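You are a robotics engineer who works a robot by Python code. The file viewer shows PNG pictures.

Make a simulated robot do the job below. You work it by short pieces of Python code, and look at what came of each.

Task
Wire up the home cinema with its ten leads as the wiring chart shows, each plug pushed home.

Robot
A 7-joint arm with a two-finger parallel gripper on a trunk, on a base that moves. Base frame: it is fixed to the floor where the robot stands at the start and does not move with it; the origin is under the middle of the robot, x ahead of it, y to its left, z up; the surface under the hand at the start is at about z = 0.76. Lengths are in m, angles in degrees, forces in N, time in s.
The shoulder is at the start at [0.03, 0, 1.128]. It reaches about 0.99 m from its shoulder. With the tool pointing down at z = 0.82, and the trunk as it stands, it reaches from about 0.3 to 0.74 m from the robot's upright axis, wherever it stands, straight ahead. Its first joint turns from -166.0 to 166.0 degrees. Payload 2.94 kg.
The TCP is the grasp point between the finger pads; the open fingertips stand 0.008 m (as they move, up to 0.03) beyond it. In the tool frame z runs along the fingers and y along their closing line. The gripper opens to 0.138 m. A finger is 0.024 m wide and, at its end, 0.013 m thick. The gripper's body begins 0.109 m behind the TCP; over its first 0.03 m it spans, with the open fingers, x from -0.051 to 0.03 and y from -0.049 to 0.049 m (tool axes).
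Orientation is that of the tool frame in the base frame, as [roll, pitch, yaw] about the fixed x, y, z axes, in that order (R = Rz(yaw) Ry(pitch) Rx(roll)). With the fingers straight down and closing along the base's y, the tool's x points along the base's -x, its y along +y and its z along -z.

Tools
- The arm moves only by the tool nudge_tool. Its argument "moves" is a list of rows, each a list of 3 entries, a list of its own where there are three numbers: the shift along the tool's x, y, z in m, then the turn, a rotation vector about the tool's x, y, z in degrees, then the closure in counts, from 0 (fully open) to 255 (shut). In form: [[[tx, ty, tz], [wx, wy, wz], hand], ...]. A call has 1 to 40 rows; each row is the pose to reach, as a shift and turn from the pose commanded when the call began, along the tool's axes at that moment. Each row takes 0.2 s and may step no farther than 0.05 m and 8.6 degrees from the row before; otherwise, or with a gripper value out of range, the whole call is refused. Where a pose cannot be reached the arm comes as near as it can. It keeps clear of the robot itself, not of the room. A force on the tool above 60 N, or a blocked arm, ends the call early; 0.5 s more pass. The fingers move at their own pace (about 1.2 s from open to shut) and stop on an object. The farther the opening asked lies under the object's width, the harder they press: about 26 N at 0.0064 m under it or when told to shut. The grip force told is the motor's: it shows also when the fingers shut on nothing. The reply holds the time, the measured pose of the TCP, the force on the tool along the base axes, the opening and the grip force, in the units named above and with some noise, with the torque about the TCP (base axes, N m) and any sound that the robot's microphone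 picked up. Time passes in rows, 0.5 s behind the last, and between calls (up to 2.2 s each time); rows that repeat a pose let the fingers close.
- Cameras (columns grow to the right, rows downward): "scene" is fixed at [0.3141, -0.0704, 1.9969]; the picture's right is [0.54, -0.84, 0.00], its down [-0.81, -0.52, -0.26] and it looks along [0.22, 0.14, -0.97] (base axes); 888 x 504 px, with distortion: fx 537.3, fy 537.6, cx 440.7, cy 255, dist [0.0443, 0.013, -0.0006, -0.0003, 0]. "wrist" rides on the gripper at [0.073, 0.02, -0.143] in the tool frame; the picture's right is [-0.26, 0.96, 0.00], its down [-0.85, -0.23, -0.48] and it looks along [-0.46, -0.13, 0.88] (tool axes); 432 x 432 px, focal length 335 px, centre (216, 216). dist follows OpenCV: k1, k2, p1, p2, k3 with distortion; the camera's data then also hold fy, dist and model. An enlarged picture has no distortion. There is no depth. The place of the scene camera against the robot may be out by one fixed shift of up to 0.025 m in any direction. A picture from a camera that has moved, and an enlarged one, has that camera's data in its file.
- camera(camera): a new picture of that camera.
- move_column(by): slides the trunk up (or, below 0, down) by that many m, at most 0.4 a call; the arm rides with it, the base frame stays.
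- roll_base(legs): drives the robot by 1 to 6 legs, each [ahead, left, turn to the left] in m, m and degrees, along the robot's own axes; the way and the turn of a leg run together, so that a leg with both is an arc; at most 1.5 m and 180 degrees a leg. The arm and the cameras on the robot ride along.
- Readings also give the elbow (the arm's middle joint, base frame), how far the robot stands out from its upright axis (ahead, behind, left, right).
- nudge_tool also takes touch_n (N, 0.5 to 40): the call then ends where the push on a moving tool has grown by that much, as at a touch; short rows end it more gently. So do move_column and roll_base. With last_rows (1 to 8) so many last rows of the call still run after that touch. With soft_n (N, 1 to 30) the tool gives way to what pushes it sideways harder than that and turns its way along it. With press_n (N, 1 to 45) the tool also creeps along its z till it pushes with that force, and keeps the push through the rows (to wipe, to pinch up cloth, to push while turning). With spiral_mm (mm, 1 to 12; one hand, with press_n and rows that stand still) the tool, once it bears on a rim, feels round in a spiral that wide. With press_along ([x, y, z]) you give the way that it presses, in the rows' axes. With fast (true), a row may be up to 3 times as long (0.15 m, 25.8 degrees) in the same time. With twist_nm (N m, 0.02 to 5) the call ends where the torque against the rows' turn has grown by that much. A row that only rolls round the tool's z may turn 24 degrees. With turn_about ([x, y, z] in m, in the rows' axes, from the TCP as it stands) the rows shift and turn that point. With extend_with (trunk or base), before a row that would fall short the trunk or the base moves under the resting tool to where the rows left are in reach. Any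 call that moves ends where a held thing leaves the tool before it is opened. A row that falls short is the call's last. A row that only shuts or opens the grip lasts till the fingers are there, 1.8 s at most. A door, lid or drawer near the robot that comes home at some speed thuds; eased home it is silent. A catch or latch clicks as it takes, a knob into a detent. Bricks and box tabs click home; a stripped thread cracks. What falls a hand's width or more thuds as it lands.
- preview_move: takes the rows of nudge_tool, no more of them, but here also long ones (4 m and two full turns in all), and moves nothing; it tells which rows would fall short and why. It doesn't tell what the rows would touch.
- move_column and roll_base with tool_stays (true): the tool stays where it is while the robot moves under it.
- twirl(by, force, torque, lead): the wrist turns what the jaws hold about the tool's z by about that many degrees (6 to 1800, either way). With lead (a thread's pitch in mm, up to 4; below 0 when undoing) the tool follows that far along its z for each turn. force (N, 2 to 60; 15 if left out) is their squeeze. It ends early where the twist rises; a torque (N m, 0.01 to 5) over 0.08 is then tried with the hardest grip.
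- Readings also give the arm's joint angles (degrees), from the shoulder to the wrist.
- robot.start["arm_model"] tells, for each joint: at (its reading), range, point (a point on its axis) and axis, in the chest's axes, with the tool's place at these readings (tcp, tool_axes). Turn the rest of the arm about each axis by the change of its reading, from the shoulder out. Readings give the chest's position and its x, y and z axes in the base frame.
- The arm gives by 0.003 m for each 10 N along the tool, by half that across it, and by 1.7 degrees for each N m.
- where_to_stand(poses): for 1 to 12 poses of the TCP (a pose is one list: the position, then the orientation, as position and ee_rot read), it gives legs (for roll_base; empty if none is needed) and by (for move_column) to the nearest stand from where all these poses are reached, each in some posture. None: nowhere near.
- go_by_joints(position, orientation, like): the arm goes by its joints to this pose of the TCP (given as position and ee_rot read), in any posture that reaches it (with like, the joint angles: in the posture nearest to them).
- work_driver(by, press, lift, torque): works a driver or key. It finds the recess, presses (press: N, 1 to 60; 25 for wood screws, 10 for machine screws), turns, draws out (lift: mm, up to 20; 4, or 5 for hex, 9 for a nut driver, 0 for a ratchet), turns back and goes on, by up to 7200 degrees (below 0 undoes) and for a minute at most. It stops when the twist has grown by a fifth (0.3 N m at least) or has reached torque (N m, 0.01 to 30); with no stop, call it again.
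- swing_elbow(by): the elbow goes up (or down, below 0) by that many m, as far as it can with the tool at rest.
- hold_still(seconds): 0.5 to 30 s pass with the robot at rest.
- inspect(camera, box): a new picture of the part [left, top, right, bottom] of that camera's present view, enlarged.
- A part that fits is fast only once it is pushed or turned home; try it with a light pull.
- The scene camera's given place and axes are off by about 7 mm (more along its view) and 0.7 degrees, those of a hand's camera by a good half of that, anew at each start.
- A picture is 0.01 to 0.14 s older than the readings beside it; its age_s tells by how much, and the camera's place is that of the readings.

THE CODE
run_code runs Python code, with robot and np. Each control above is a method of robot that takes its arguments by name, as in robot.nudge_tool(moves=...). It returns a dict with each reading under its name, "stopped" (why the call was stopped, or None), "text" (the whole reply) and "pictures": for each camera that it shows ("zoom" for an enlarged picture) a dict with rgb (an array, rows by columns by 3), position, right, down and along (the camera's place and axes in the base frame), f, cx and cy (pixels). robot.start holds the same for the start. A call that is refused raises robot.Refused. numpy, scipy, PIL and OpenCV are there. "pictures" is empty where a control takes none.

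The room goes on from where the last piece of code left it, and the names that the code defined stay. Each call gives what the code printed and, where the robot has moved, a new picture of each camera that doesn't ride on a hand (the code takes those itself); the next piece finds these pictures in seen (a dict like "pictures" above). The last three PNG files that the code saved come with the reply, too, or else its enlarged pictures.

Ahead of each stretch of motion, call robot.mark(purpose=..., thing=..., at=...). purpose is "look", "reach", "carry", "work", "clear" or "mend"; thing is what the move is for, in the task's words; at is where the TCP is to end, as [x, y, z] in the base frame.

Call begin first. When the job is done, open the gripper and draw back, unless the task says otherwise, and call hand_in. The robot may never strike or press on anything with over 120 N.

Request:
begin()

```text
The code runs in /workdir/runs/start0.
clock: 0.0
position: [0.3575, -0.2969, 1.102]
ee_rot: [180.0, 0.1, 180.0]
force: [-0.3, -0.8, 0.1]
torque: [0.02, 0.02, -0.01]
opening: 0.1379
grip_force: 0.0
joint angles: [61.1, 12.3, 22.2, 100.7, -5.0, 68.0, -37.6]
elbow: [0.0939, -0.0868, 1.4747]
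trunk travel left (down, up): [-0.348, 0.105]
robot x, y, heading: [0.0002, 0.0014, 0.2]
stands out: [0.41, 0.283, 0.283, 0.389]
chest position: [0.0, -0.0005, 1.13]
chest axes: [[1.0, 0.0, 0.0], [0.0, 1.0, 0.0], [0.0, 0.0, 1.0]]
at 0 s; pictures: scene
```

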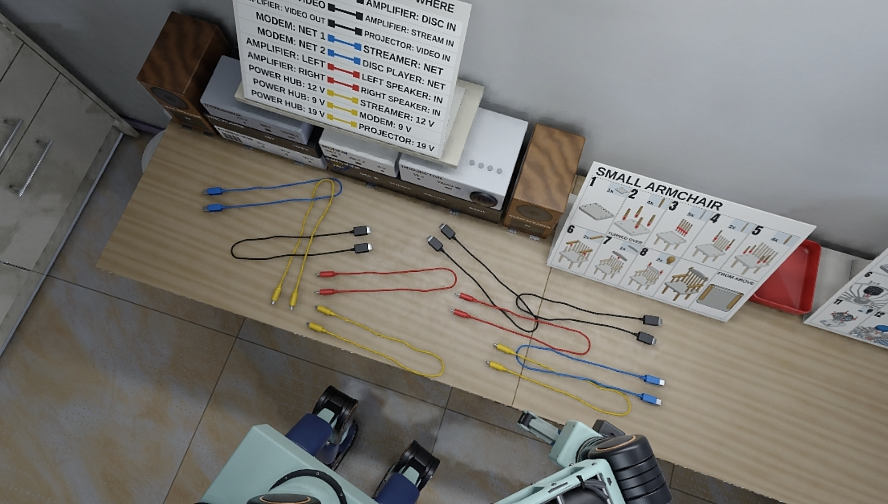

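```python
import pprint
from PIL import Image
s=robot.start
print({k:v for k,v in s.items() if k not in('pictures',)})
print({k:(v if k!='rgb' else v.shape) for k,v in s['pictures']['scene'].items()})
r=robot.inspect(camera='scene',box=[220,0,490,170]); Image.fromarray(r['pictures']['zoom']['rgb']).save('a.png')
print({k:(v if k!='rgb' else v.shape) for k,v in r['pictures']['zoom'].items()})
r=robot.inspect(camera='scene',box=[130,60,370,200]); Image.fromarray(r['pictures']['zoom']['rgb']).save('b.png')
r=robot.camera(camera='wrist'); Image.fromarray(r['pictures']['wrist']['rgb']).save('c.png')
print({k:(v if k!='rgb' else v.shape) for k,v in r['pictures']['wrist'].items()})
```

```text
{'stopped': None, 'text': 'clock: 0.0\nposition: [0.3575, -0.2969, 1.102]\nee_rot: [180.0, 0.1, 180.0]\nforce: [-0.3, -0.8, 0.1]\ntorque: [0.02, 0.02, -0.01]\nopening: 0.1379\ngrip_force: 0.0\njoint angles: [61.1, 12.3, 22.2, 100.7, -5.0, 68.0, -37.6]\nelbow: [0.0939, -0.0868, 1.4747]\ntrunk travel left (down, up): [-0.348, 0.105]\nrobot x, y, heading: [0.0002, 0.0014, 0.2]\nstands out: [0.41, 0.283, 0.283, 0.389]\nchest position: [0.0, -0.0005, 1.13]\nchest axes: [[1.0, 0.0, 0.0], [0.0, 1.0, 0.0], [0.0, 0.0, 1.0]]', 'clock': 0.0, 'position': [0.3575, -0.2969, 1.102], 'ee_rot': [180.0, 0.1, 180.0], 'force': [-0.3, -0.8, 0.1], 'torque': [0.02, 0.02, -0.01], 'opening': 0.1379, 'grip_force': 0.0, 'joint angles': [61.1, 12.3, 22.2, 100.7, -5.0, 68.0, -37.6], 'elbow': [0.0939, -0.0868, 1.4747], 'trunk travel left (down, up)': [-0.348, 0.105], 'robot x, y, heading': [0.0002, 0.0014, 0.2], 'stands out': [0.41, 0.283, 0.283, 0.389], 'chest position': [0.0, -0.0005, 1.13], 'chest axes': [[1.0, 0.0, 0.0], [0.0, 1.0, 0.0], [0.0, 0.0, 1.0]], 'arm_model': {'at': [61.14, 12.26, 22.17, 100.68, -4.96, 67.98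, -37.55], 'range': [[-164.0, 164.0], [-84.0, 118.0], [-147.0, 147.0], [2.0, 147.0], [-164.0, 164.0], [-115.0, 115.0], [-172.0, 172.0]], 'point': [[0.03, 0.0, -0.14], [0.03, 0.0, 0.0], [0.0411, -0.0201, 0.1055], [0.0932, -0.0879, 0.3451], [0.1838, -0.1613, 0.3347], [0.3587, -0.2958, 0.2456], [0.3587, -0.2959, 0.1756]], 'axis': [[0.0, 0.0, -1.0], [0.8758, 0.4826, 0.0], [0.1025, -0.186, 0.9772], [0.6331, 0.7699, 0.0802], [0.735, -0.5654, -0.3744], [0.6097, 0.7926, 0.0], [0.0005, -0.0004, -1.0]], 'slides': [False, False, False, False, False, False, False], 'tcp': [0.3588, -0.296, -0.0264], 'tool_axes': [[-1.0, 0.0002, -0.0005], [0.0002, 1.0, -0.0004], [0.0005, -0.0004, -1.0]]}}
{'position': array([ 0.3141, -0.0704,  1.9969]), 'right': array([ 0.5418, -0.8405,  0.    ]), 'down': array([-0.8113, -0.5229, -0.2615]), 'along': array([ 0.2198,  0.1417, -0.9652]), 'f': 537.3, 'cx': 440.7, 'cy': 255.0, 'fy': 537.6, 'dist': array([ 0.0443,  0.013 , -0.0006, -0.0003,  0.    ]), 'model': 'radial', 'age_s': 0.104, 'rgb': (504, 888, 3)}
{'position': array([ 0.3141, -0.0704,  1.9969]), 'right': array([ 0.5418, -0.8405,  0.    ]), 'down': array([-0.8113, -0.5229, -0.2615]), 'along': array([ 0.2198,  0.1417, -0.9652]), 'f': 1616.0, 'cx': 698.8, 'cy': 757.7, 'age_s': 0.104, 'rgb': (505, 888, 3)}
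{'position': array([ 0.2863, -0.2753,  1.2436]), 'right': array([ 0.2624,  0.9649, -0.0014]), 'down': array([ 0.8488, -0.2301,  0.476 ]), 'along': array([ 0.4591, -0.1261, -0.8794]), 'f': 334.7, 'cx': 216.0, 'cy': 216.0, 'age_s': 0.113, 'rgb': (432, 432, 3)}
at 0 s; pictures: a.png, b.png, c.png
```

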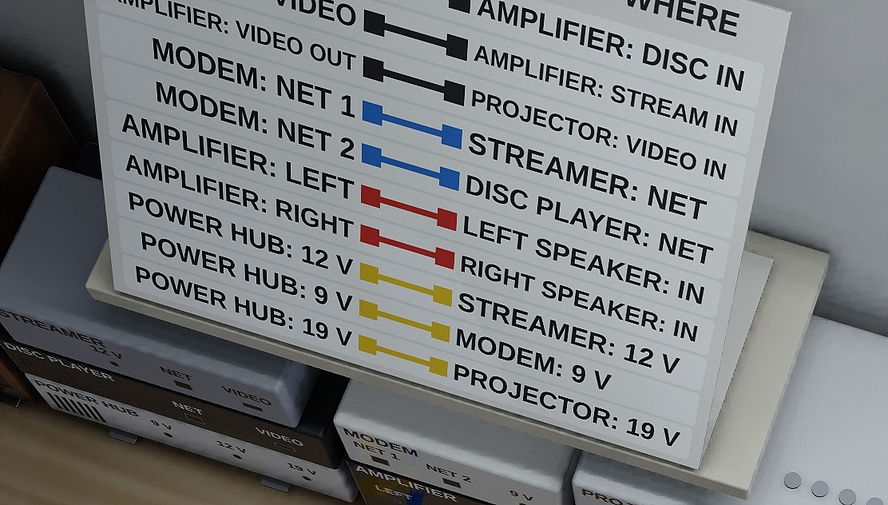

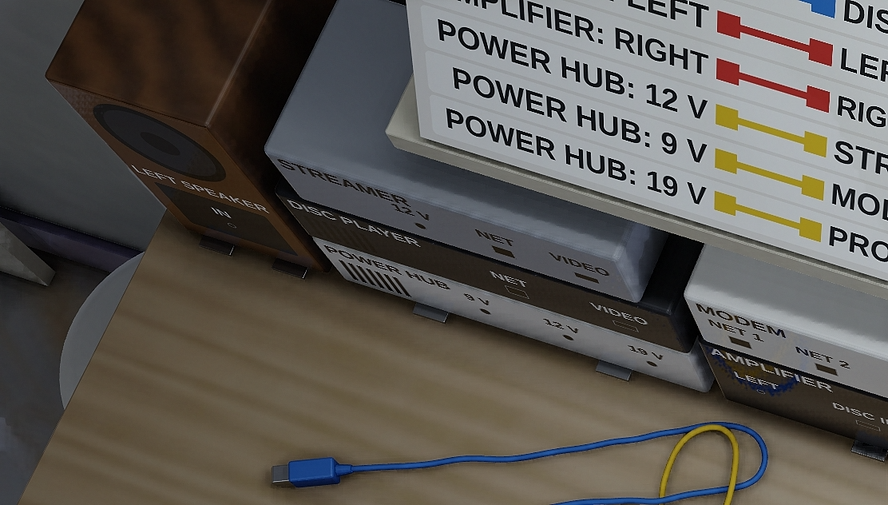

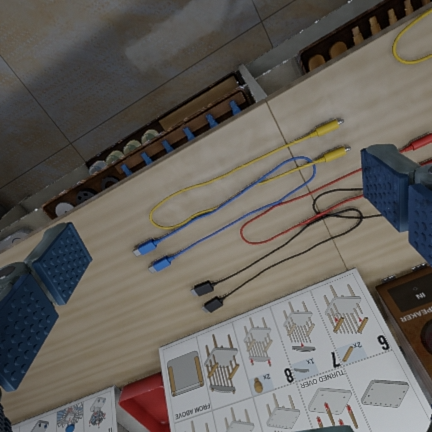

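```python
def zoom(box,name,cam='scene'):
    r=robot.inspect(camera=cam,box=box); p=r['pictures']['zoom']; Image.fromarray(p['rgb']).save(name); return p
Z={}
Z['ch']=zoom([225,0,375,70],'a.png')
Z['mid']=zoom([310,130,460,215],'b.png')
Z['r']=zoom([420,160,570,245],'c.png')
```

```text
at 0 s; pictures: a.png, b.png, c.png
```

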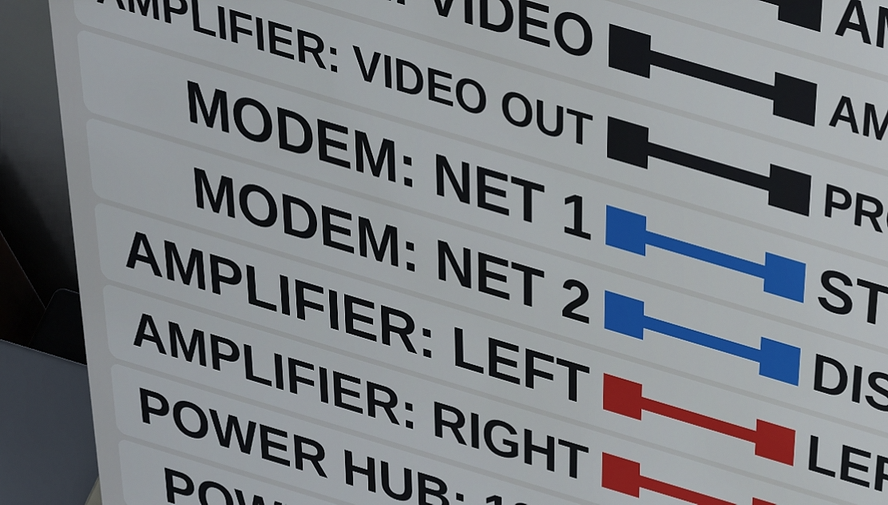

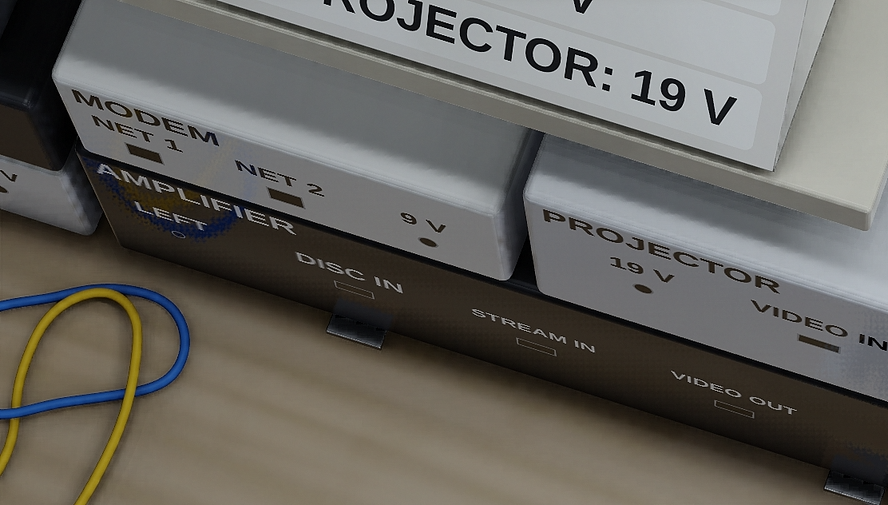

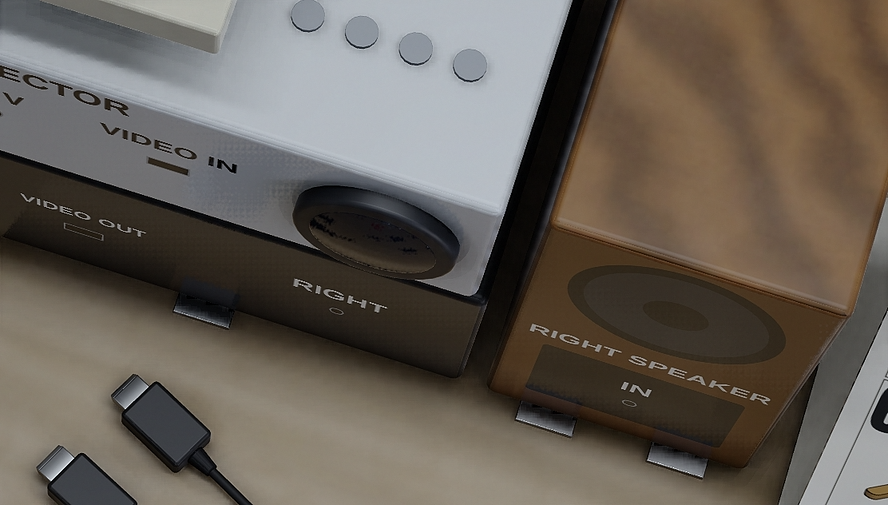

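```python
Z['l1']=zoom([190,165,410,320],'a.png')
Z['l2']=zoom([290,250,520,390],'b.png')
Z['l3']=zoom([420,270,680,430],'c.png')
```

```text
at 0 s; pictures: a.png, b.png, c.png
```

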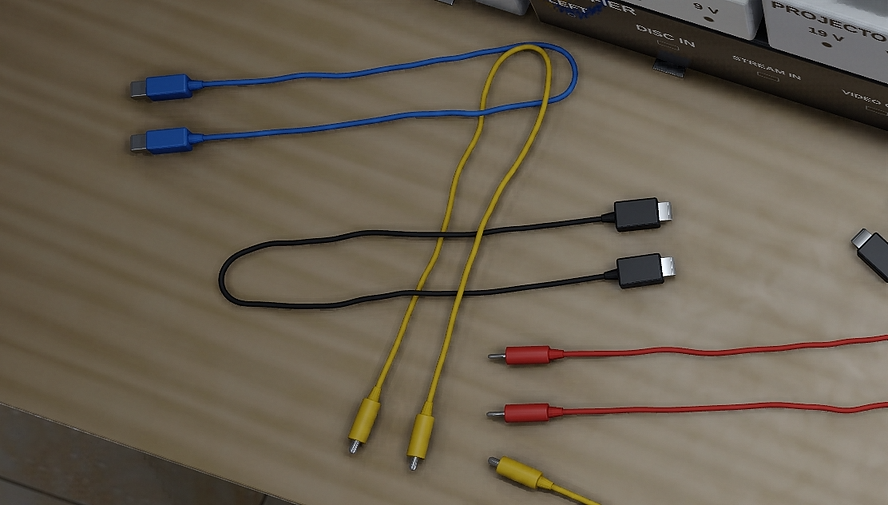

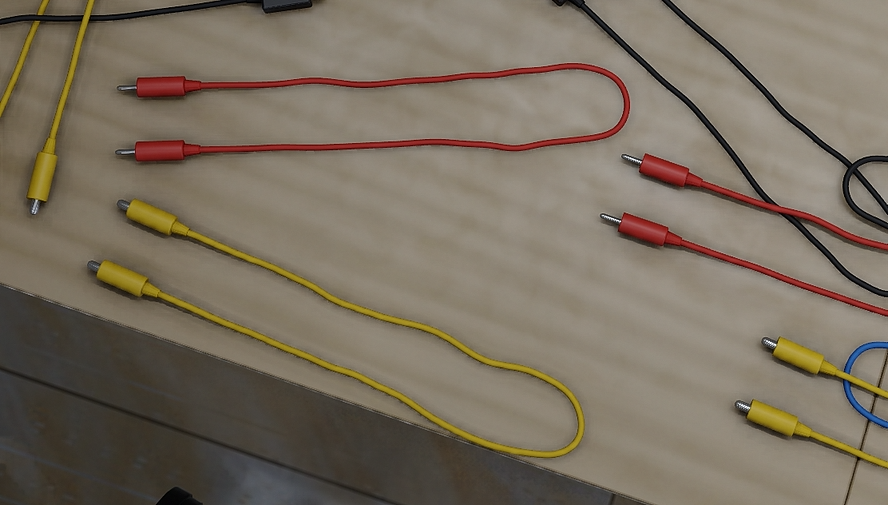

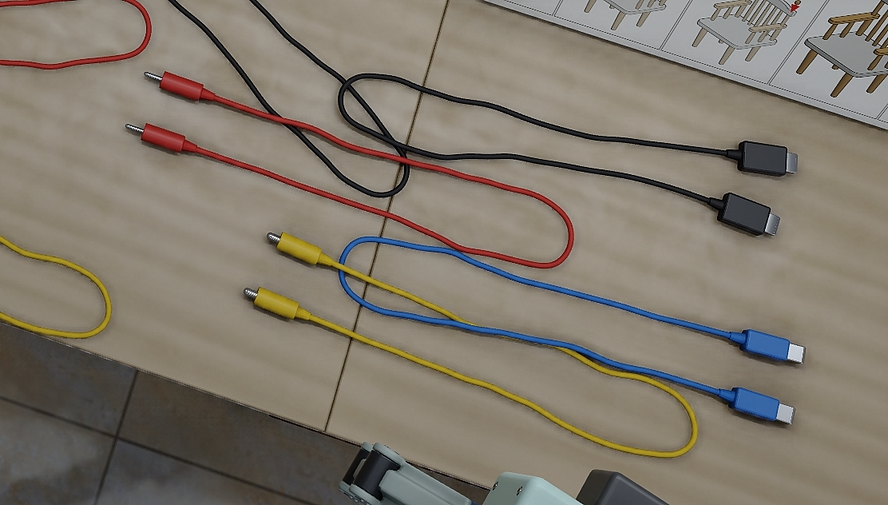

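```python
import cv2, pickle
from scipy.spatial.transform import Rotation as Rot
def ray(p,u,v):
    d=p['along']+p['right']*(u-p['cx'])/p['f']+p['down']*(v-p['cy'])/p.get('fy',p['f'])
    return d/np.linalg.norm(d)
def onz(p,u,v,z):
    d=ray(p,u,v); return p['position']+d*(z-p['position'][2])/d[2]
def proj(p,X):
    X=np.asarray(X,float); d=X-p['position']
    w=d@p['along']
    return np.stack([p['cx']+p['f']*(d@p['right'])/w, p['cy']+p.get('fy',p['f'])*(d@p['down'])/w],-1)
tiles=[]
for y0 in range(100,470,70):
    for x0 in range(90,720,130):
        y1=min(y0+84,504)
        tiles.append(robot.inspect(camera='scene',box=[x0,y0,x0+148,y1])['pictures']['zoom'])
def mosaic(tiles,G):
    out=np.zeros(G.shape[:2]+(3,),np.float32); W=np.zeros(G.shape[:2],np.float32)
    for p in tiles:
        uv=proj(p,G).astype(np.float32); h,w=p['rgb'].shape[:2]
        wt=np.clip(np.minimum(np.minimum(uv[...,0],w-1-uv[...,0]),np.minimum(uv[...,1],h-1-uv[...,1])),0,30)
        out+=cv2.remap(p['rgb'],uv[...,0],uv[...,1],cv2.INTER_LINEAR)*wt[...,None]; W+=wt
    return (out/np.maximum(W,1e-6)[...,None]).astype(np.uint8)
def topmap(tiles,z=0.765,xr=(0.1,1.15),yr=(-0.7,0.9),res=0.001,grid=True):
    xs=np.arange(xr[1],xr[0],-res); ys=np.arange(yr[1],yr[0],-res)
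    G=np.zeros((len(xs),len(ys),3)); G[...,0]=xs[:,None]; G[...,1]=ys[None]; G[...,2]=z
    im=mosaic(tiles,G).copy()
    if grid:
        for x in np.arange(np.ceil(xr[0]*10)/10,xr[1],0.1):
            r=int(round((xr[1]-x)/res)); cv2.line(im,(0,r),(12,r),(255,255,255),1); cv2.putText(im,'%.1f'%x,(14,r+4),0,0.45,(255,255,0),1)
            for y in np.arange(np.ceil(yr[0]*10)/10,yr[1],0.1):
                c=int(round((yr[1]-y)/res)); cv2.drawMarker(im,(c,r),(255,255,255),0,6,1)
        for y in np.arange(np.ceil(yr[0]*10)/10,yr[1],0.1):
            c=int(round((yr[1]-y)/res)); cv2.putText(im,'%.1f'%y,(c-12,14),0,0.45,(255,255,0),1)
    return im
Image.fromarray(topmap(tiles)).save('a.png')
```

```text
at 0 s; pictures: a.png
```

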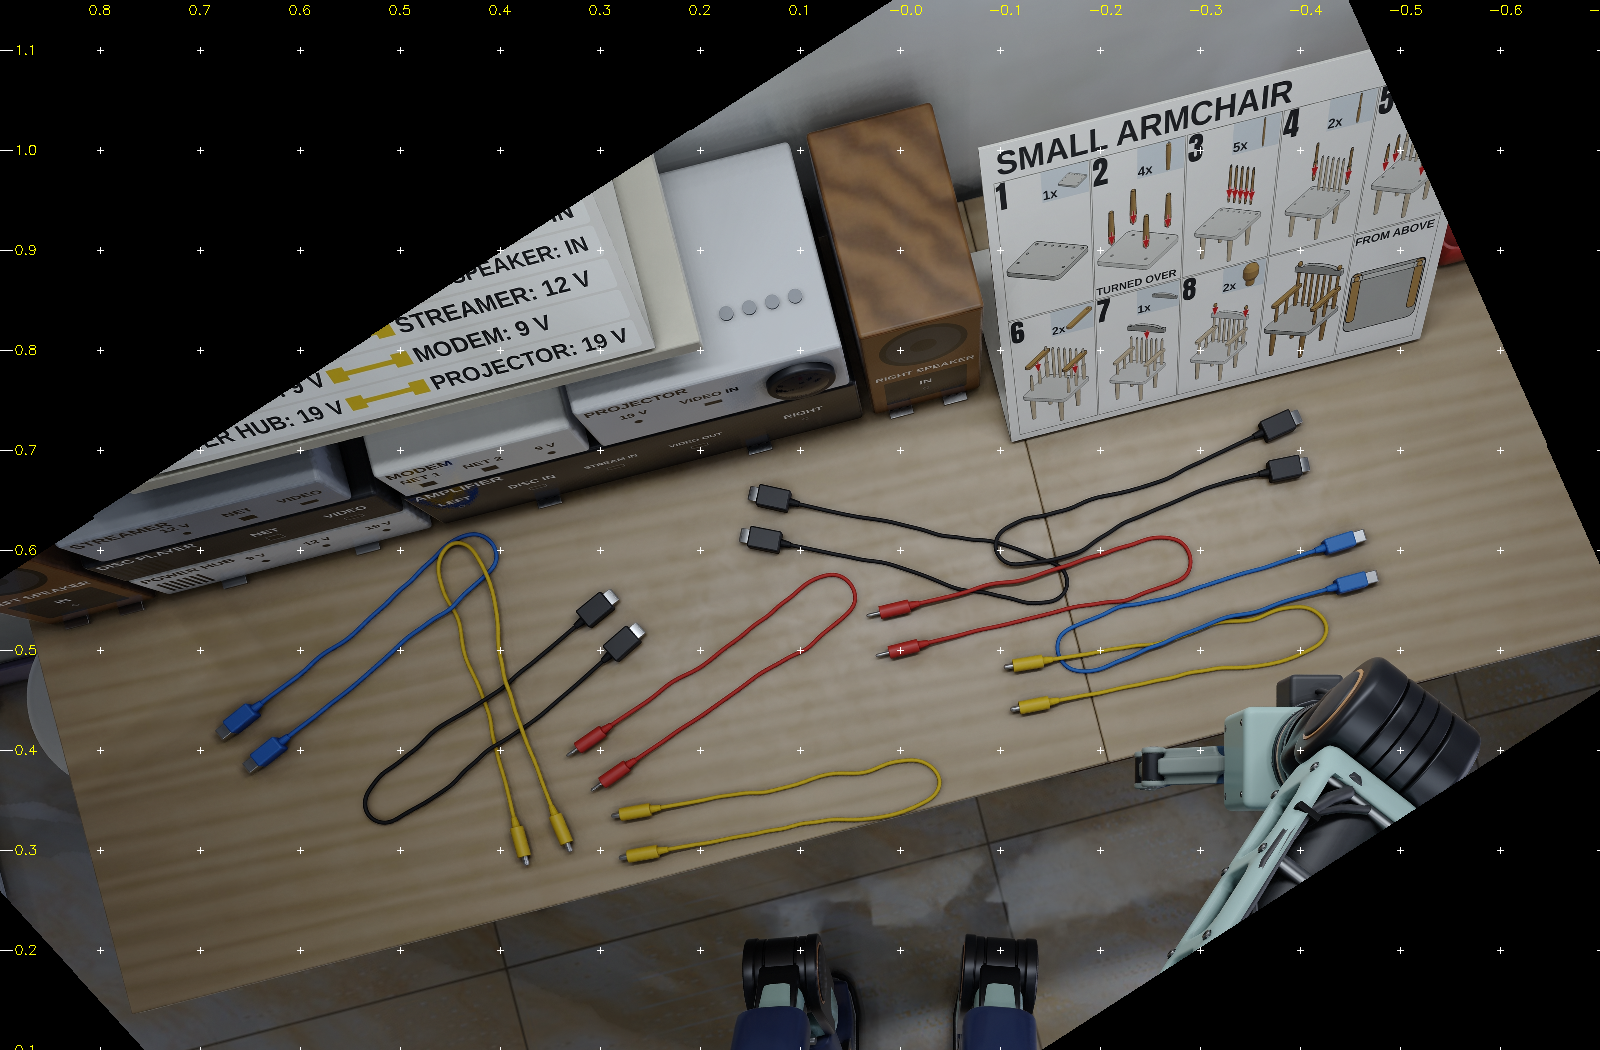

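```python
TH=np.radians(14.4)
def Rz(a): return np.array([[np.cos(a),-np.sin(a),0],[np.sin(a),np.cos(a),0],[0,0,1]])
RT=Rz(TH)
def T2B(X): return np.asarray(X,float)@RT.T
def B2T(X): return np.asarray(X,float)@RT
tiles0=tiles
def facemap(tiles,U=0.72,vr=(-0.3,0.75),zr=(0.74,1.05),res=0.0006):
    vs=np.arange(vr[1],vr[0],-res); zs=np.arange(zr[1],zr[0],-res)
    G=np.zeros((len(zs),len(vs),3)); G[...,0]=U; G[...,1]=vs[None]; G[...,2]=zs[:,None]
    im=mosaic(tiles,T2B(G)).copy()
    for z in np.arange(np.ceil(zr[0]*20)/20,zr[1],0.05):
        r=int(round((zr[1]-z)/res)); cv2.putText(im,'%.2f'%z,(2,r+4),0,0.45,(255,255,0),1)
        for v in np.arange(np.ceil(vr[0]*10)/10,vr[1],0.1):
            cv2.drawMarker(im,(int(round((vr[1]-v)/res)),r),(0,255,0),0,6,1)
    for v in np.arange(np.ceil(vr[0]*10)/10,vr[1],0.1):
        cv2.putText(im,'%.1f'%v,(int(round((vr[1]-v)/res))-12,14),0,0.45,(255,255,0),1)
    return im
Image.fromarray(facemap(tiles)).save('a.png')
def tmap(tiles,z=0.765,ur=(0.28,0.85),vr=(-0.7,0.75),res=0.001,grid=0.1):
    us=np.arange(ur[1],ur[0],-res); vs=np.arange(vr[1],vr[0],-res)
    G=np.zeros((len(us),len(vs),3)); G[...,0]=us[:,None]; G[...,1]=vs[None]; G[...,2]=z
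    im=mosaic(tiles,T2B(G)).copy()
    if grid:
      for u in np.arange(np.ceil(ur[0]/grid)*grid,ur[1],grid):
        r=int(round((ur[1]-u)/res)); cv2.putText(im,'%.2f'%u,(2,r+4),0,0.45,(255,255,0),1)
        for v in np.arange(np.ceil(vr[0]/grid)*grid,vr[1],grid):
            cv2.drawMarker(im,(int(round((vr[1]-v)/res)),r),(255,255,255),0,6,1)
      for v in np.arange(np.ceil(vr[0]/grid)*grid,vr[1],grid):
        cv2.putText(im,'%.2f'%v,(int(round((vr[1]-v)/res))-16,14),0,0.45,(255,255,0),1)
    return im
Image.fromarray(tmap(tiles)).save('b.png')
W0=[robot.inspect(camera='wrist',box=[x,y,x+160,y+160])['pictures']['zoom'] for x in (0,136,272) for y in (0,136,272)]
print(W0[0]['rgb'].shape,W0[0]['f'])
a=tmap(W0,ur=(0.25,0.85),vr=(-0.75,-0.05)); b=tmap(tiles,ur=(0.25,0.85),vr=(-0.75,-0.05))
Image.fromarray(np.hstack([a,b])).save('c.png')
```

```text
(432, 432, 3) 903.7
at 0 s; pictures: a.png, b.png, c.png
```

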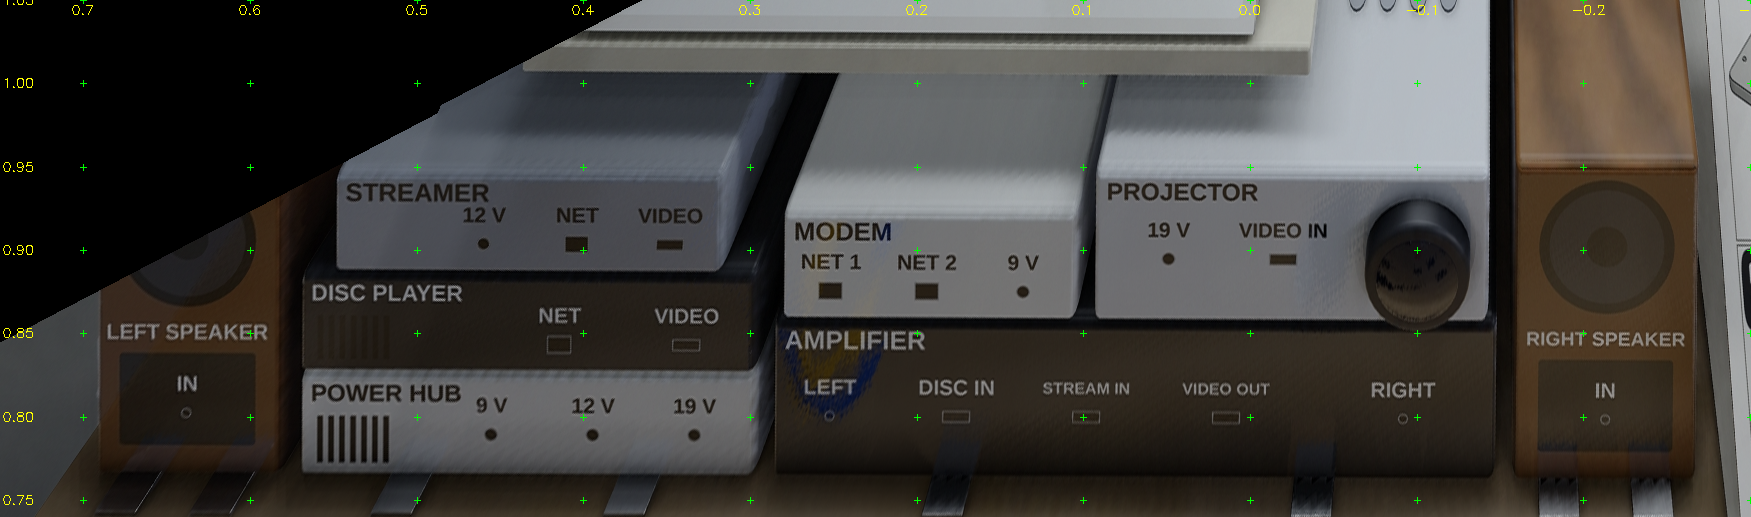

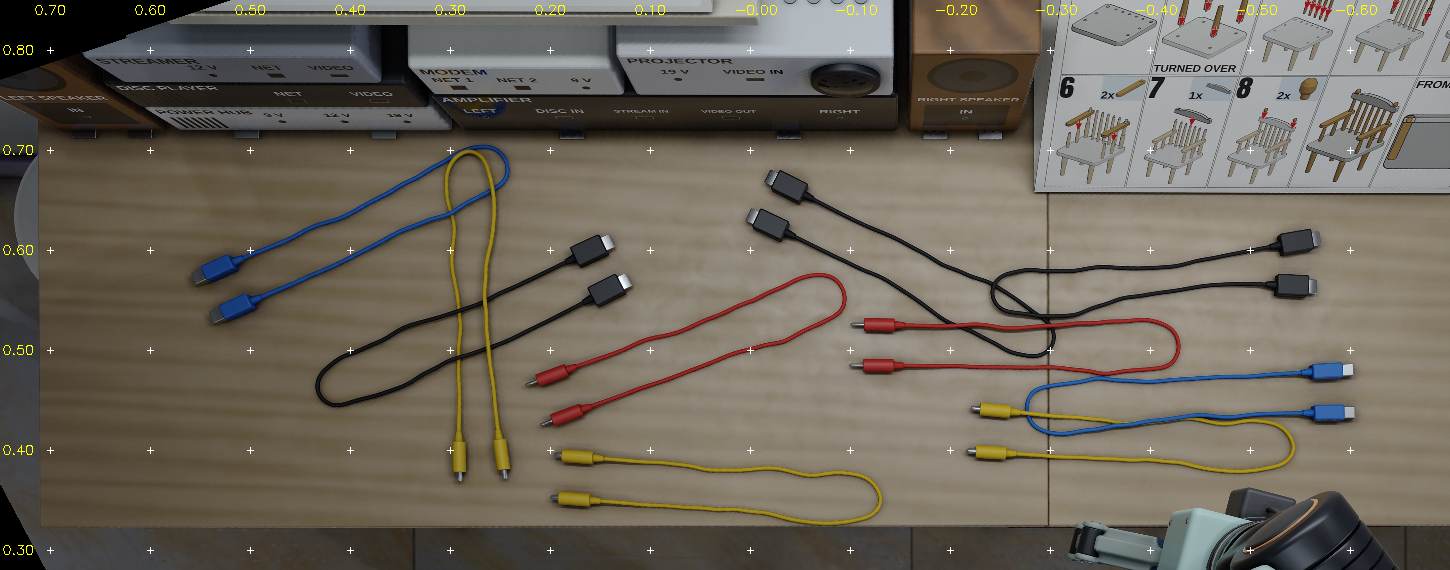

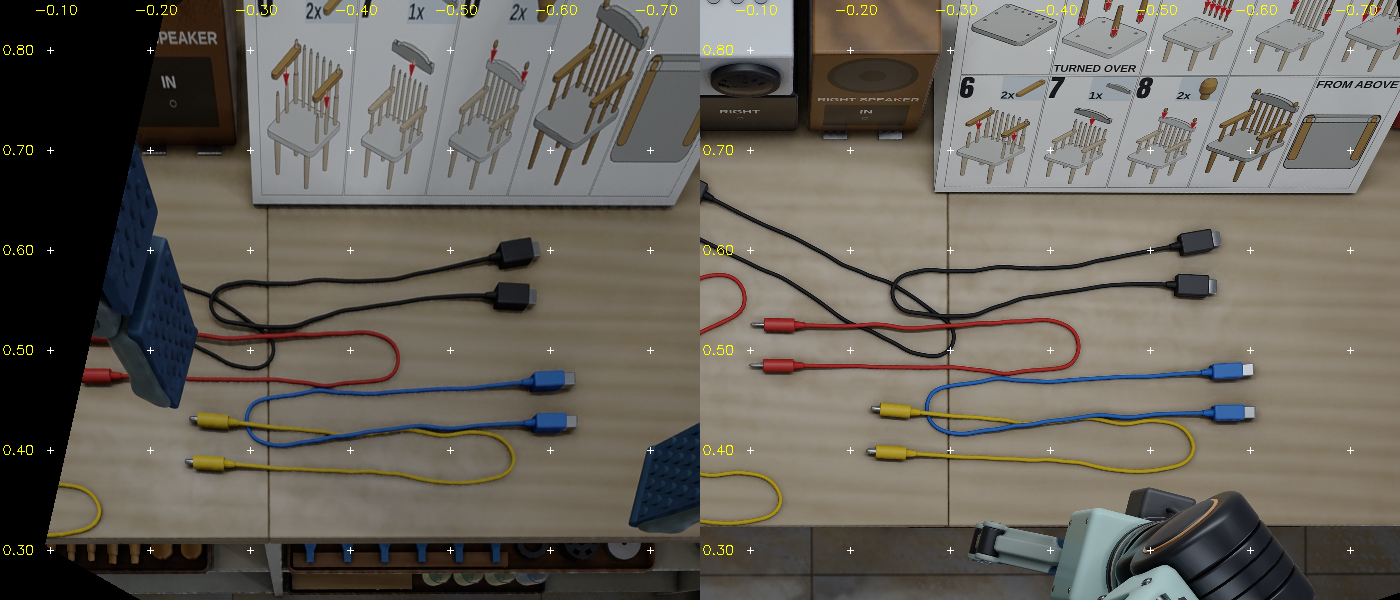

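```python
def sc_zoom(Tpt,w=148):
    uv=proj(robot.start['pictures']['scene'],T2B(Tpt)); h=int(w*504/888)
    x0=int(np.clip(uv[0]-w/2,0,888-w)); y0=int(np.clip(uv[1]-h/2,0,504-h))
    return robot.inspect(camera='scene',box=[x0,y0,x0+w,y0+h])['pictures']['zoom']
ims=[]
for c in [(0.56,0.526),(0.58,0.15),(0.394,0.27),(0.455,0.19),(0.37,0.175),(0.645,-0.03),(0.505,-0.128),(0.586,-0.544),(0.42,-0.243),(0.458,-0.577)]:
    p=sc_zoom([c[0],c[1],0.77])
    ims.append(tmap([p],z=0.77,ur=(c[0]-0.05,c[0]+0.04999),vr=(c[1]-0.05,c[1]+0.04999),res=0.00025,grid=None)[:400,:400])
Image.fromarray(np.vstack([np.hstack(ims[:4]),np.hstack(ims[4:8]),np.hstack(ims[8:]+[ims[0]*0]*2)])).save('a.png')
Image.fromarray(sc_zoom([0.72,0.39,0.85])['rgb']).save('b.png')
Image.fromarray(robot.inspect(camera='scene',box=[180,330,700,504])['pictures']['zoom']['rgb']).save('c.png')
```

```text
at 0 s; pictures: a.png, b.png, c.png
```

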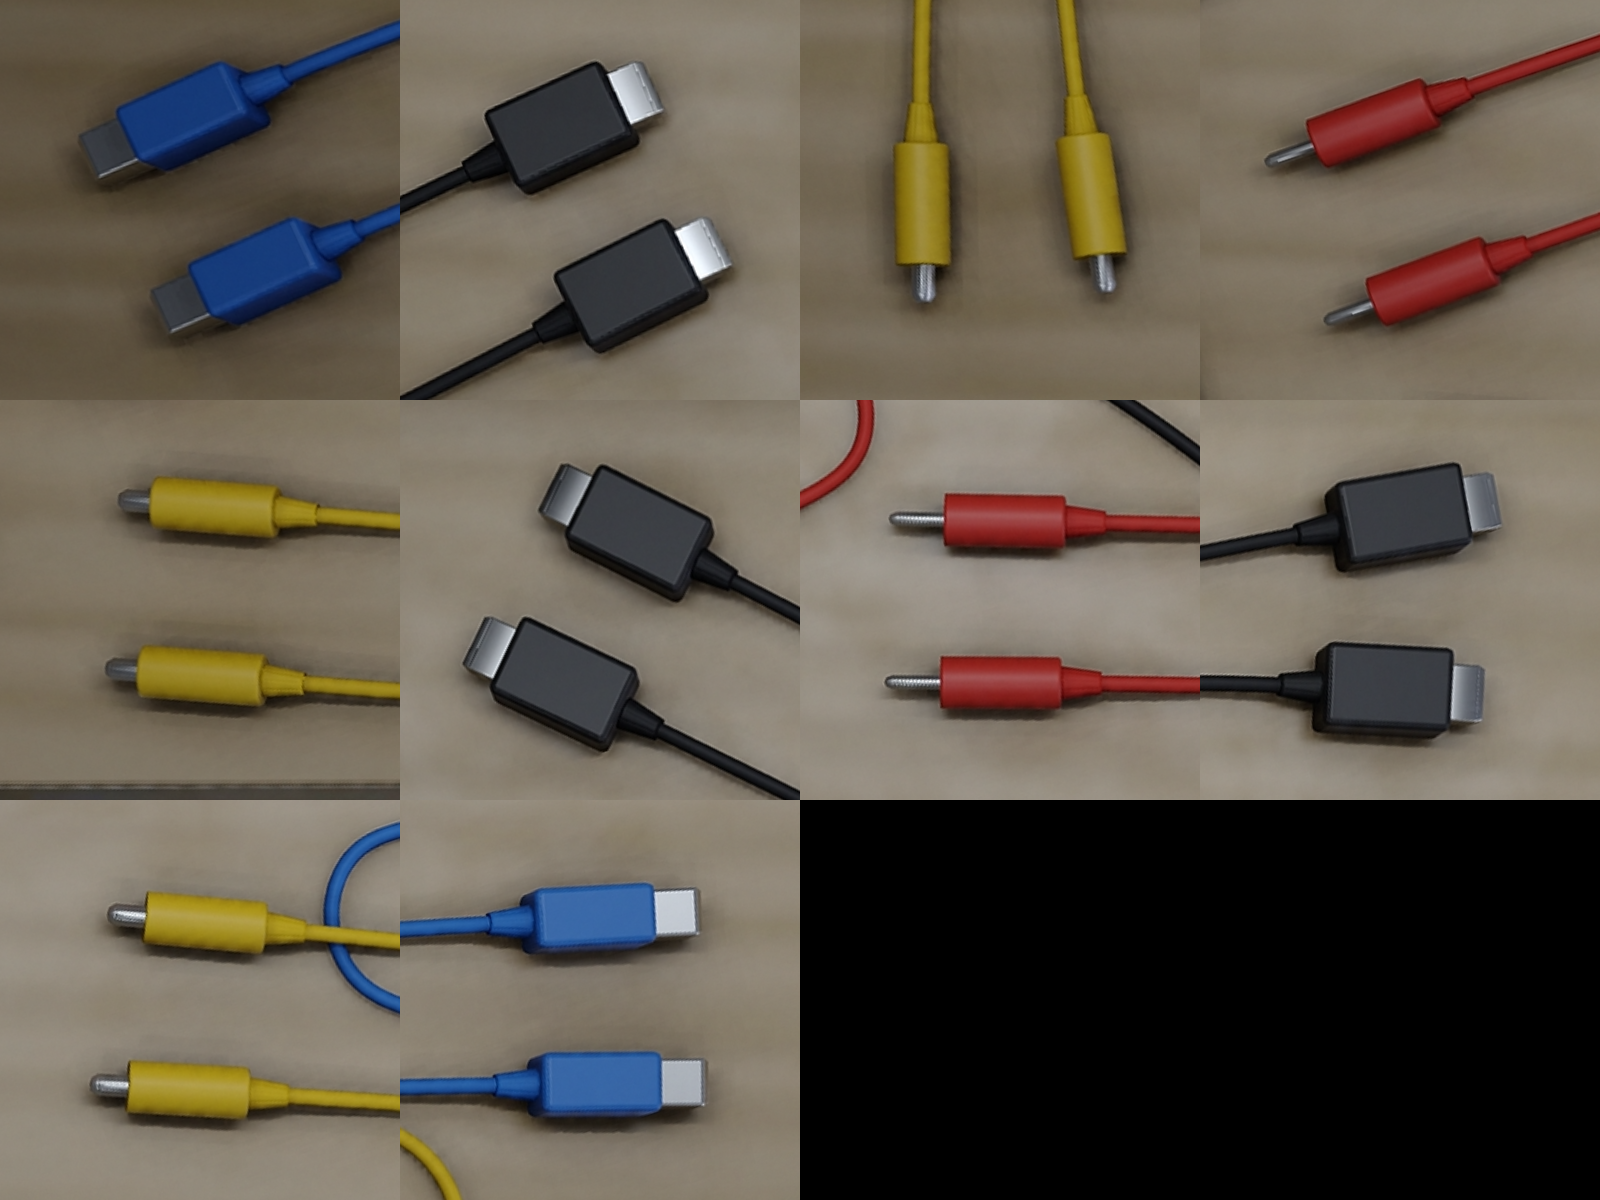

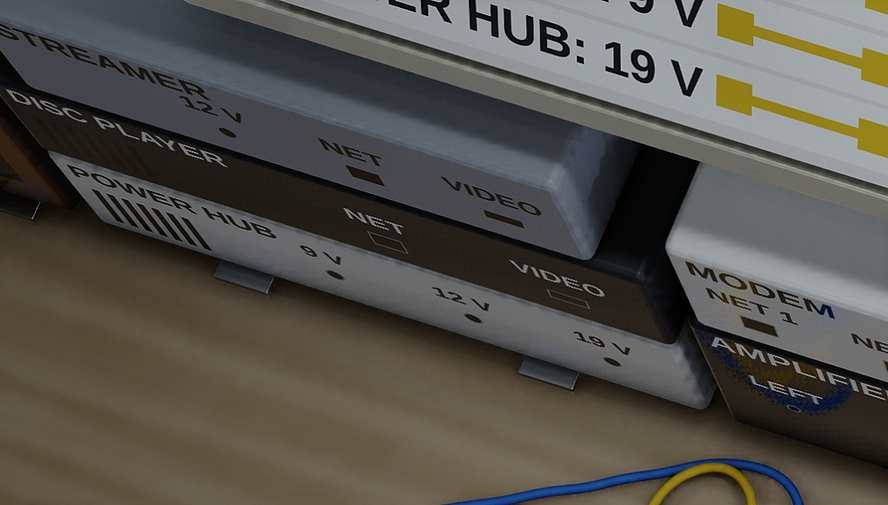

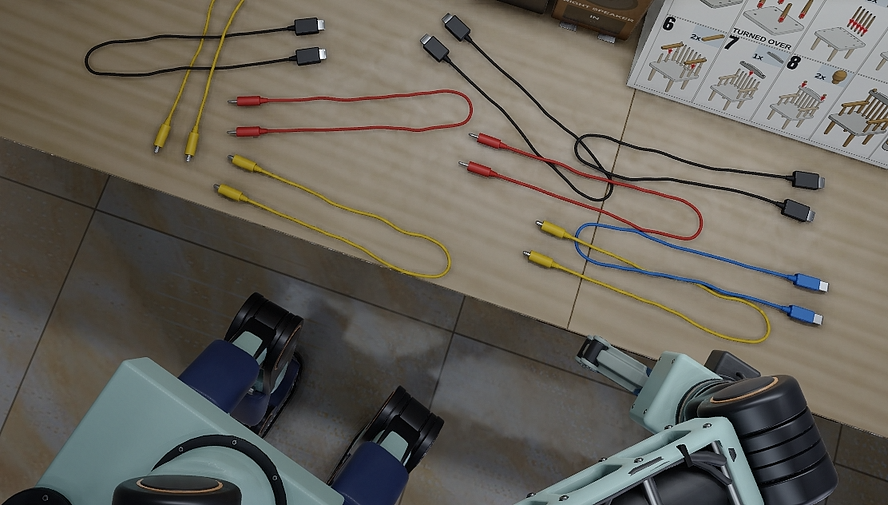

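```python
p=robot.inspect(camera='scene',box=[225,0,480,170])['pictures']['zoom']
Image.fromarray(p['rgb']).save('b.png'); pch=p
p2=robot.inspect(camera='scene',box=[225,0,373,84])['pictures']['zoom']
p3=robot.inspect(camera='scene',box=[335,0,483,84])['pictures']['zoom']
for tilt in [20]:
    t=np.radians(tilt)
    vs=np.arange(0.46,-0.04,-0.0004); ss=np.arange(0.36,0,-0.0004)
    G=np.zeros((len(ss),len(vs),3)); G[...,0]=0.72+ss[:,None]*np.sin(t); G[...,1]=vs[None]; G[...,2]=1.03+ss[:,None]*np.cos(t)
    Image.fromarray(mosaic([p,p2,p3],T2B(G))).save('a.png')
r=robot.inspect(camera='wrist',box=[330,120,432,280]); Image.fromarray(r['pictures']['zoom']['rgb']).save('c.png')
```

```text
at 0 s; pictures: b.png, a.png, c.png
```

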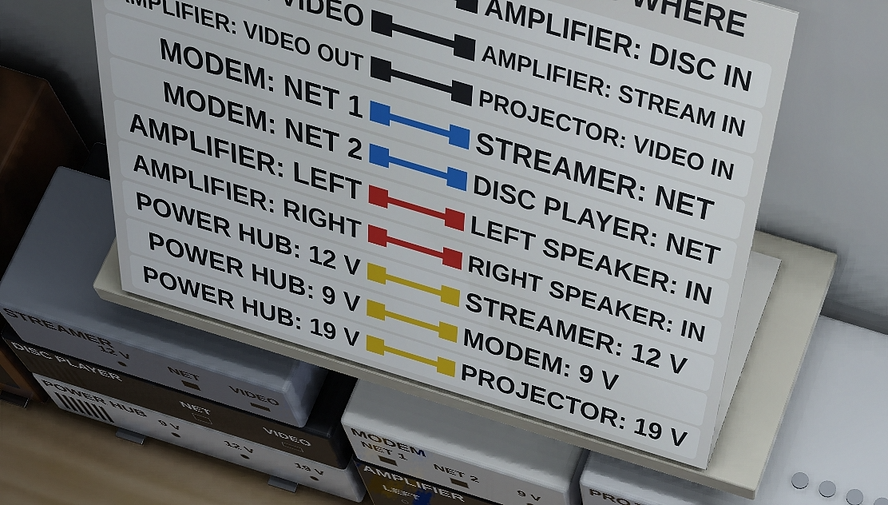

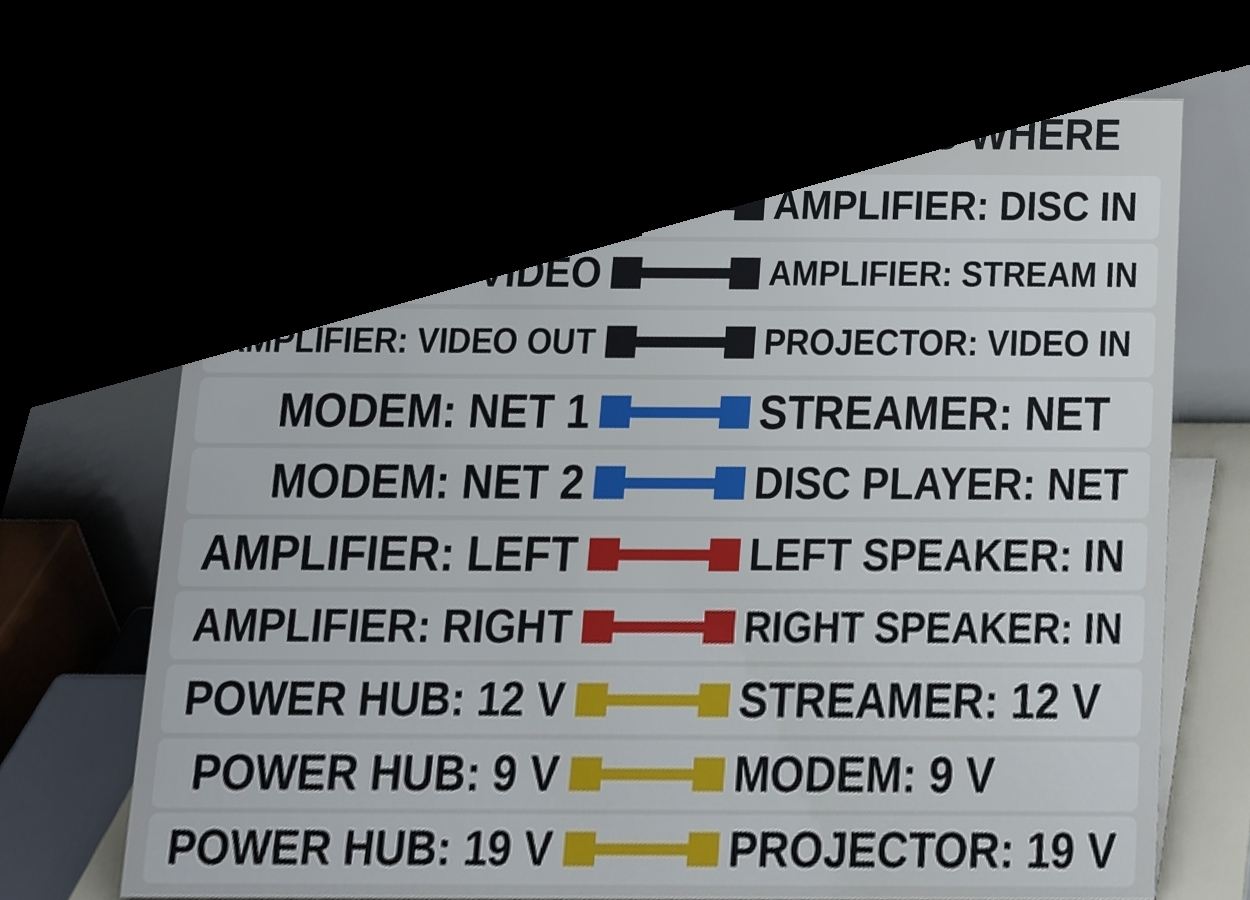

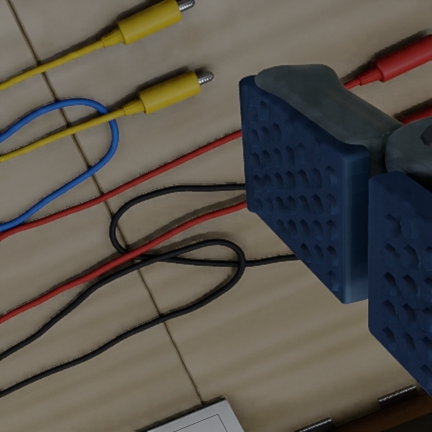

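```python
from scipy.spatial.transform import Slerp
from scipy.interpolate import PchipInterpolator, CubicSpline
FZ=0.030
def toolR(psi,th=30,roll=0):
    a=np.radians(psi); t=np.radians(th); f=np.array([np.cos(a),np.sin(a),0]); up=np.array([0,0,1.])
    z=f*np.sin(t)-up*np.cos(t); x=-f*np.cos(t)-up*np.sin(t); y=np.cross(z,x)
    R=np.stack([x,y,z],1)
    if roll: R=Rot.from_rotvec(f*np.radians(roll)).as_matrix()@R
    return R            # in table frame
ST={'r':robot.start,'hand':0}
LOG=[]
def cur():
    r=ST['r']; R=RT.T@Rot.from_euler('xyz',r['ee_rot'],degrees=True).as_matrix(); p=B2T(r['position'])
    return p,R
def curF():
    p,R=cur(); F=p+R[:,2]*FZ
    y=R[:,1]; psi=np.degrees(np.arctan2(-y[0],y[1])); f=np.array([np.cos(np.radians(psi)),np.sin(np.radians(psi)),0])
    th=np.degrees(np.arctan2(R[:,2]@f,-R[2,2])); roll=np.degrees(np.arcsin(y[2]))
    return F,psi,th,roll
def show(r=None):
    r=r or ST['r']; F,psi,th,roll=curF()
    print('F',np.round(F,4),'psi %.2f th %.2f roll %.2f'%(psi,th,roll),'| fT',np.round(B2T(r['force']),1),'tq',np.round(B2T(r['torque']),2),'open',r['opening'],'grip',r['grip_force'],'| j',r['joint angles'],'stop:',r['stopped'])
    for l in r['text'].split('\n'):
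        if l.split(':')[0] not in ('clock','position','ee_rot','force','torque','opening','grip_force','joint angles','elbow','trunk travel left (down, up)','robot x, y, heading','stands out','chest position','chest axes'): print('   ',l)
def rows_from(poses):
    p0,R0=cur(); rows=[]
    for F,R,h in poses:
        p=np.asarray(F)-R[:,2]*FZ
        rows.append([[float(x) for x in np.round(R0.T@(p-p0),5)],[float(x) for x in np.round(Rot.from_matrix(R0.T@R).as_rotvec(degrees=True),3)],int(round(h))])
    return rows
def plan(wps,vmax=0.04,wmax=7.0,nmin=3):
    """wps: (F,psi,th,hand[,roll]); psi is absolute and unwrapped. Smooth path through them, eased at both ends."""
    F,psi,th,roll=curF()
    psi+=360*np.round((ST.get('psi',psi)-psi)/360)
    K=np.array([[*F,psi,th,ST['hand'],roll]]+[[*w[0],w[1],w[2],w[3],(w[4] if len(w)>4 else 0)] for w in wps],float)
    def cost(D): return np.maximum(np.linalg.norm(D[:,:3],axis=1)/vmax,np.sqrt(D[:,3]**2+D[:,4]**2+D[:,6]**2)/wmax)
    s=np.r_[0,np.cumsum(np.maximum(cost(np.diff(K,axis=0)),0.05)**0.75)]
    sp=PchipInterpolator(s,K); ss=np.linspace(0,s[-1],600); Q=sp(ss)
    c=np.r_[0,np.cumsum(cost(np.diff(Q,axis=0))+1e-9)]
    n=max(nmin,int(np.ceil(c[-1]+2.2)))
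    w=np.ones(n); 
    for i,a in enumerate([0.3,0.7]):
        if i<n: w[i]=min(w[i],a)
    for i,a in enumerate([0.2,0.55,0.85]):
        if i<n: w[-1-i]=min(w[-1-i],a)
    t=np.cumsum(w)/w.sum()*c[-1]
    Q=sp(np.interp(t,c,ss))
    return [(q[:3],toolR(q[3],q[4],q[6]),q[5]) for q in Q],K[-1]
def go(wps,quiet=False,vmax=0.04,wmax=7.0,nmin=3,extra=0,**kw):
    poses,K=plan(wps,vmax,wmax,nmin); poses+= [poses[-1]]*extra
    r=robot.nudge_tool(moves=rows_from(poses),**kw); ST['r']=r; ST['hand']=int(round(K[5])); ST['psi']=K[3]; LOG.append(r['text'])
    if not quiet: print(len(poses),'rows'); show()
    return r
def pv(wps):
    poses,K=plan(wps); r=robot.preview_move(moves=rows_from(poses)); print(len(poses),r['text']); return r
def mark(purpose,thing,F,psi=0,th=30):
    robot.mark(purpose=purpose,thing=thing,at=[float(x) for x in np.round(T2B(np.asarray(F)-toolR(psi,th)[:,2]*FZ),3)])
show()
for i in range(4):
    r=robot.camera(camera='wrist'); print(r['pictures']['wrist']['position'],r['pictures']['wrist']['along'],[k for k in r])
pv([([0.40,-0.27,1.10],42,45,0)])
pv([([0.40,-0.27,1.10],42,45,0),([0.514,-0.165,0.83],90,30,190)])
def pose_b(F,psi,th=30):
    R=toolR(psi,th); return [float(x) for x in T2B(np.asarray(F)-R[:,2]*FZ)]+[float(x) for x in Rot.from_matrix(RT@R).as_euler('xyz',degrees=True)]
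for nm,F,psi in [('RSPK',[0.695,-0.233,0.8],0),('HUB19',[0.695,0.313,0.785],0),('HUB9',[0.695,0.435,0.785],0),('S12',[0.695,0.44,0.9],0),('LSPK',[0.695,0.62,0.8],0),('blkC',[0.597,-0.566,0.77],-80),('bluB',[0.468,-0.597,0.77],-90),('yelA',[0.383,0.23,0.77],185),('bluA',[0.57,0.515,0.77],112),('redA',[0.464,0.177,0.77],110),('yelB',[0.34,0.156,0.77],90)]:
    print(nm,robot.where_to_stand(poses=[pose_b(F,psi)])['text'])
```

```text
F [ 0.2725 -0.3765  1.072 ] psi -14.40 th 0.10 roll 0.00 | fT [-0.5 -0.7  0.1] tq [ 0.02  0.01 -0.01] open 0.1379 grip 0.0 | j [61.1, 12.3, 22.2, 100.7, -5.0, 68.0, -37.6] stop: None
[ 0.2863 -0.2753  1.2436] [ 0.4591 -0.1261 -0.8794] ['stopped', 'text', 'taken', 'pictures']
[ 0.2863 -0.2753  1.2436] [ 0.4591 -0.1261 -0.8794] ['stopped', 'text', 'taken', 'pictures']
[ 0.2863 -0.2753  1.2436] [ 0.4591 -0.1261 -0.8794] ['stopped', 'text', 'taken', 'pictures']
[ 0.2863 -0.2753  1.2436] [ 0.4591 -0.1261 -0.8794] ['stopped', 'text', 'taken', 'pictures']
13 every row is in reach
22 every row is in reach
RSPK legs: []
by: 0.0
HUB19 legs: [[0.0, 0.075, 0.0]]
by: 0.0
HUB9 legs: [[-0.075, 0.225, 0.0]]
by: 0.0
S12 legs: [[-0.075, 0.225, 0.0]]
by: 0.0
LSPK legs: [[-0.075, 0.375, 0.0]]
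by: 0.0
blkC legs: [[0.075, -0.225, 0.0]]
by: 0.0
bluB legs: [[0.0, -0.15, 0.0]]
by: 0.0
yelA legs: []
by: 0.0
bluA legs: [[-0.075, 0.375, 0.0]]
by: -0.1
redA legs: []
by: 0.0
yelB legs: []
by: 0.0
at 0 s; pictures: scene
```

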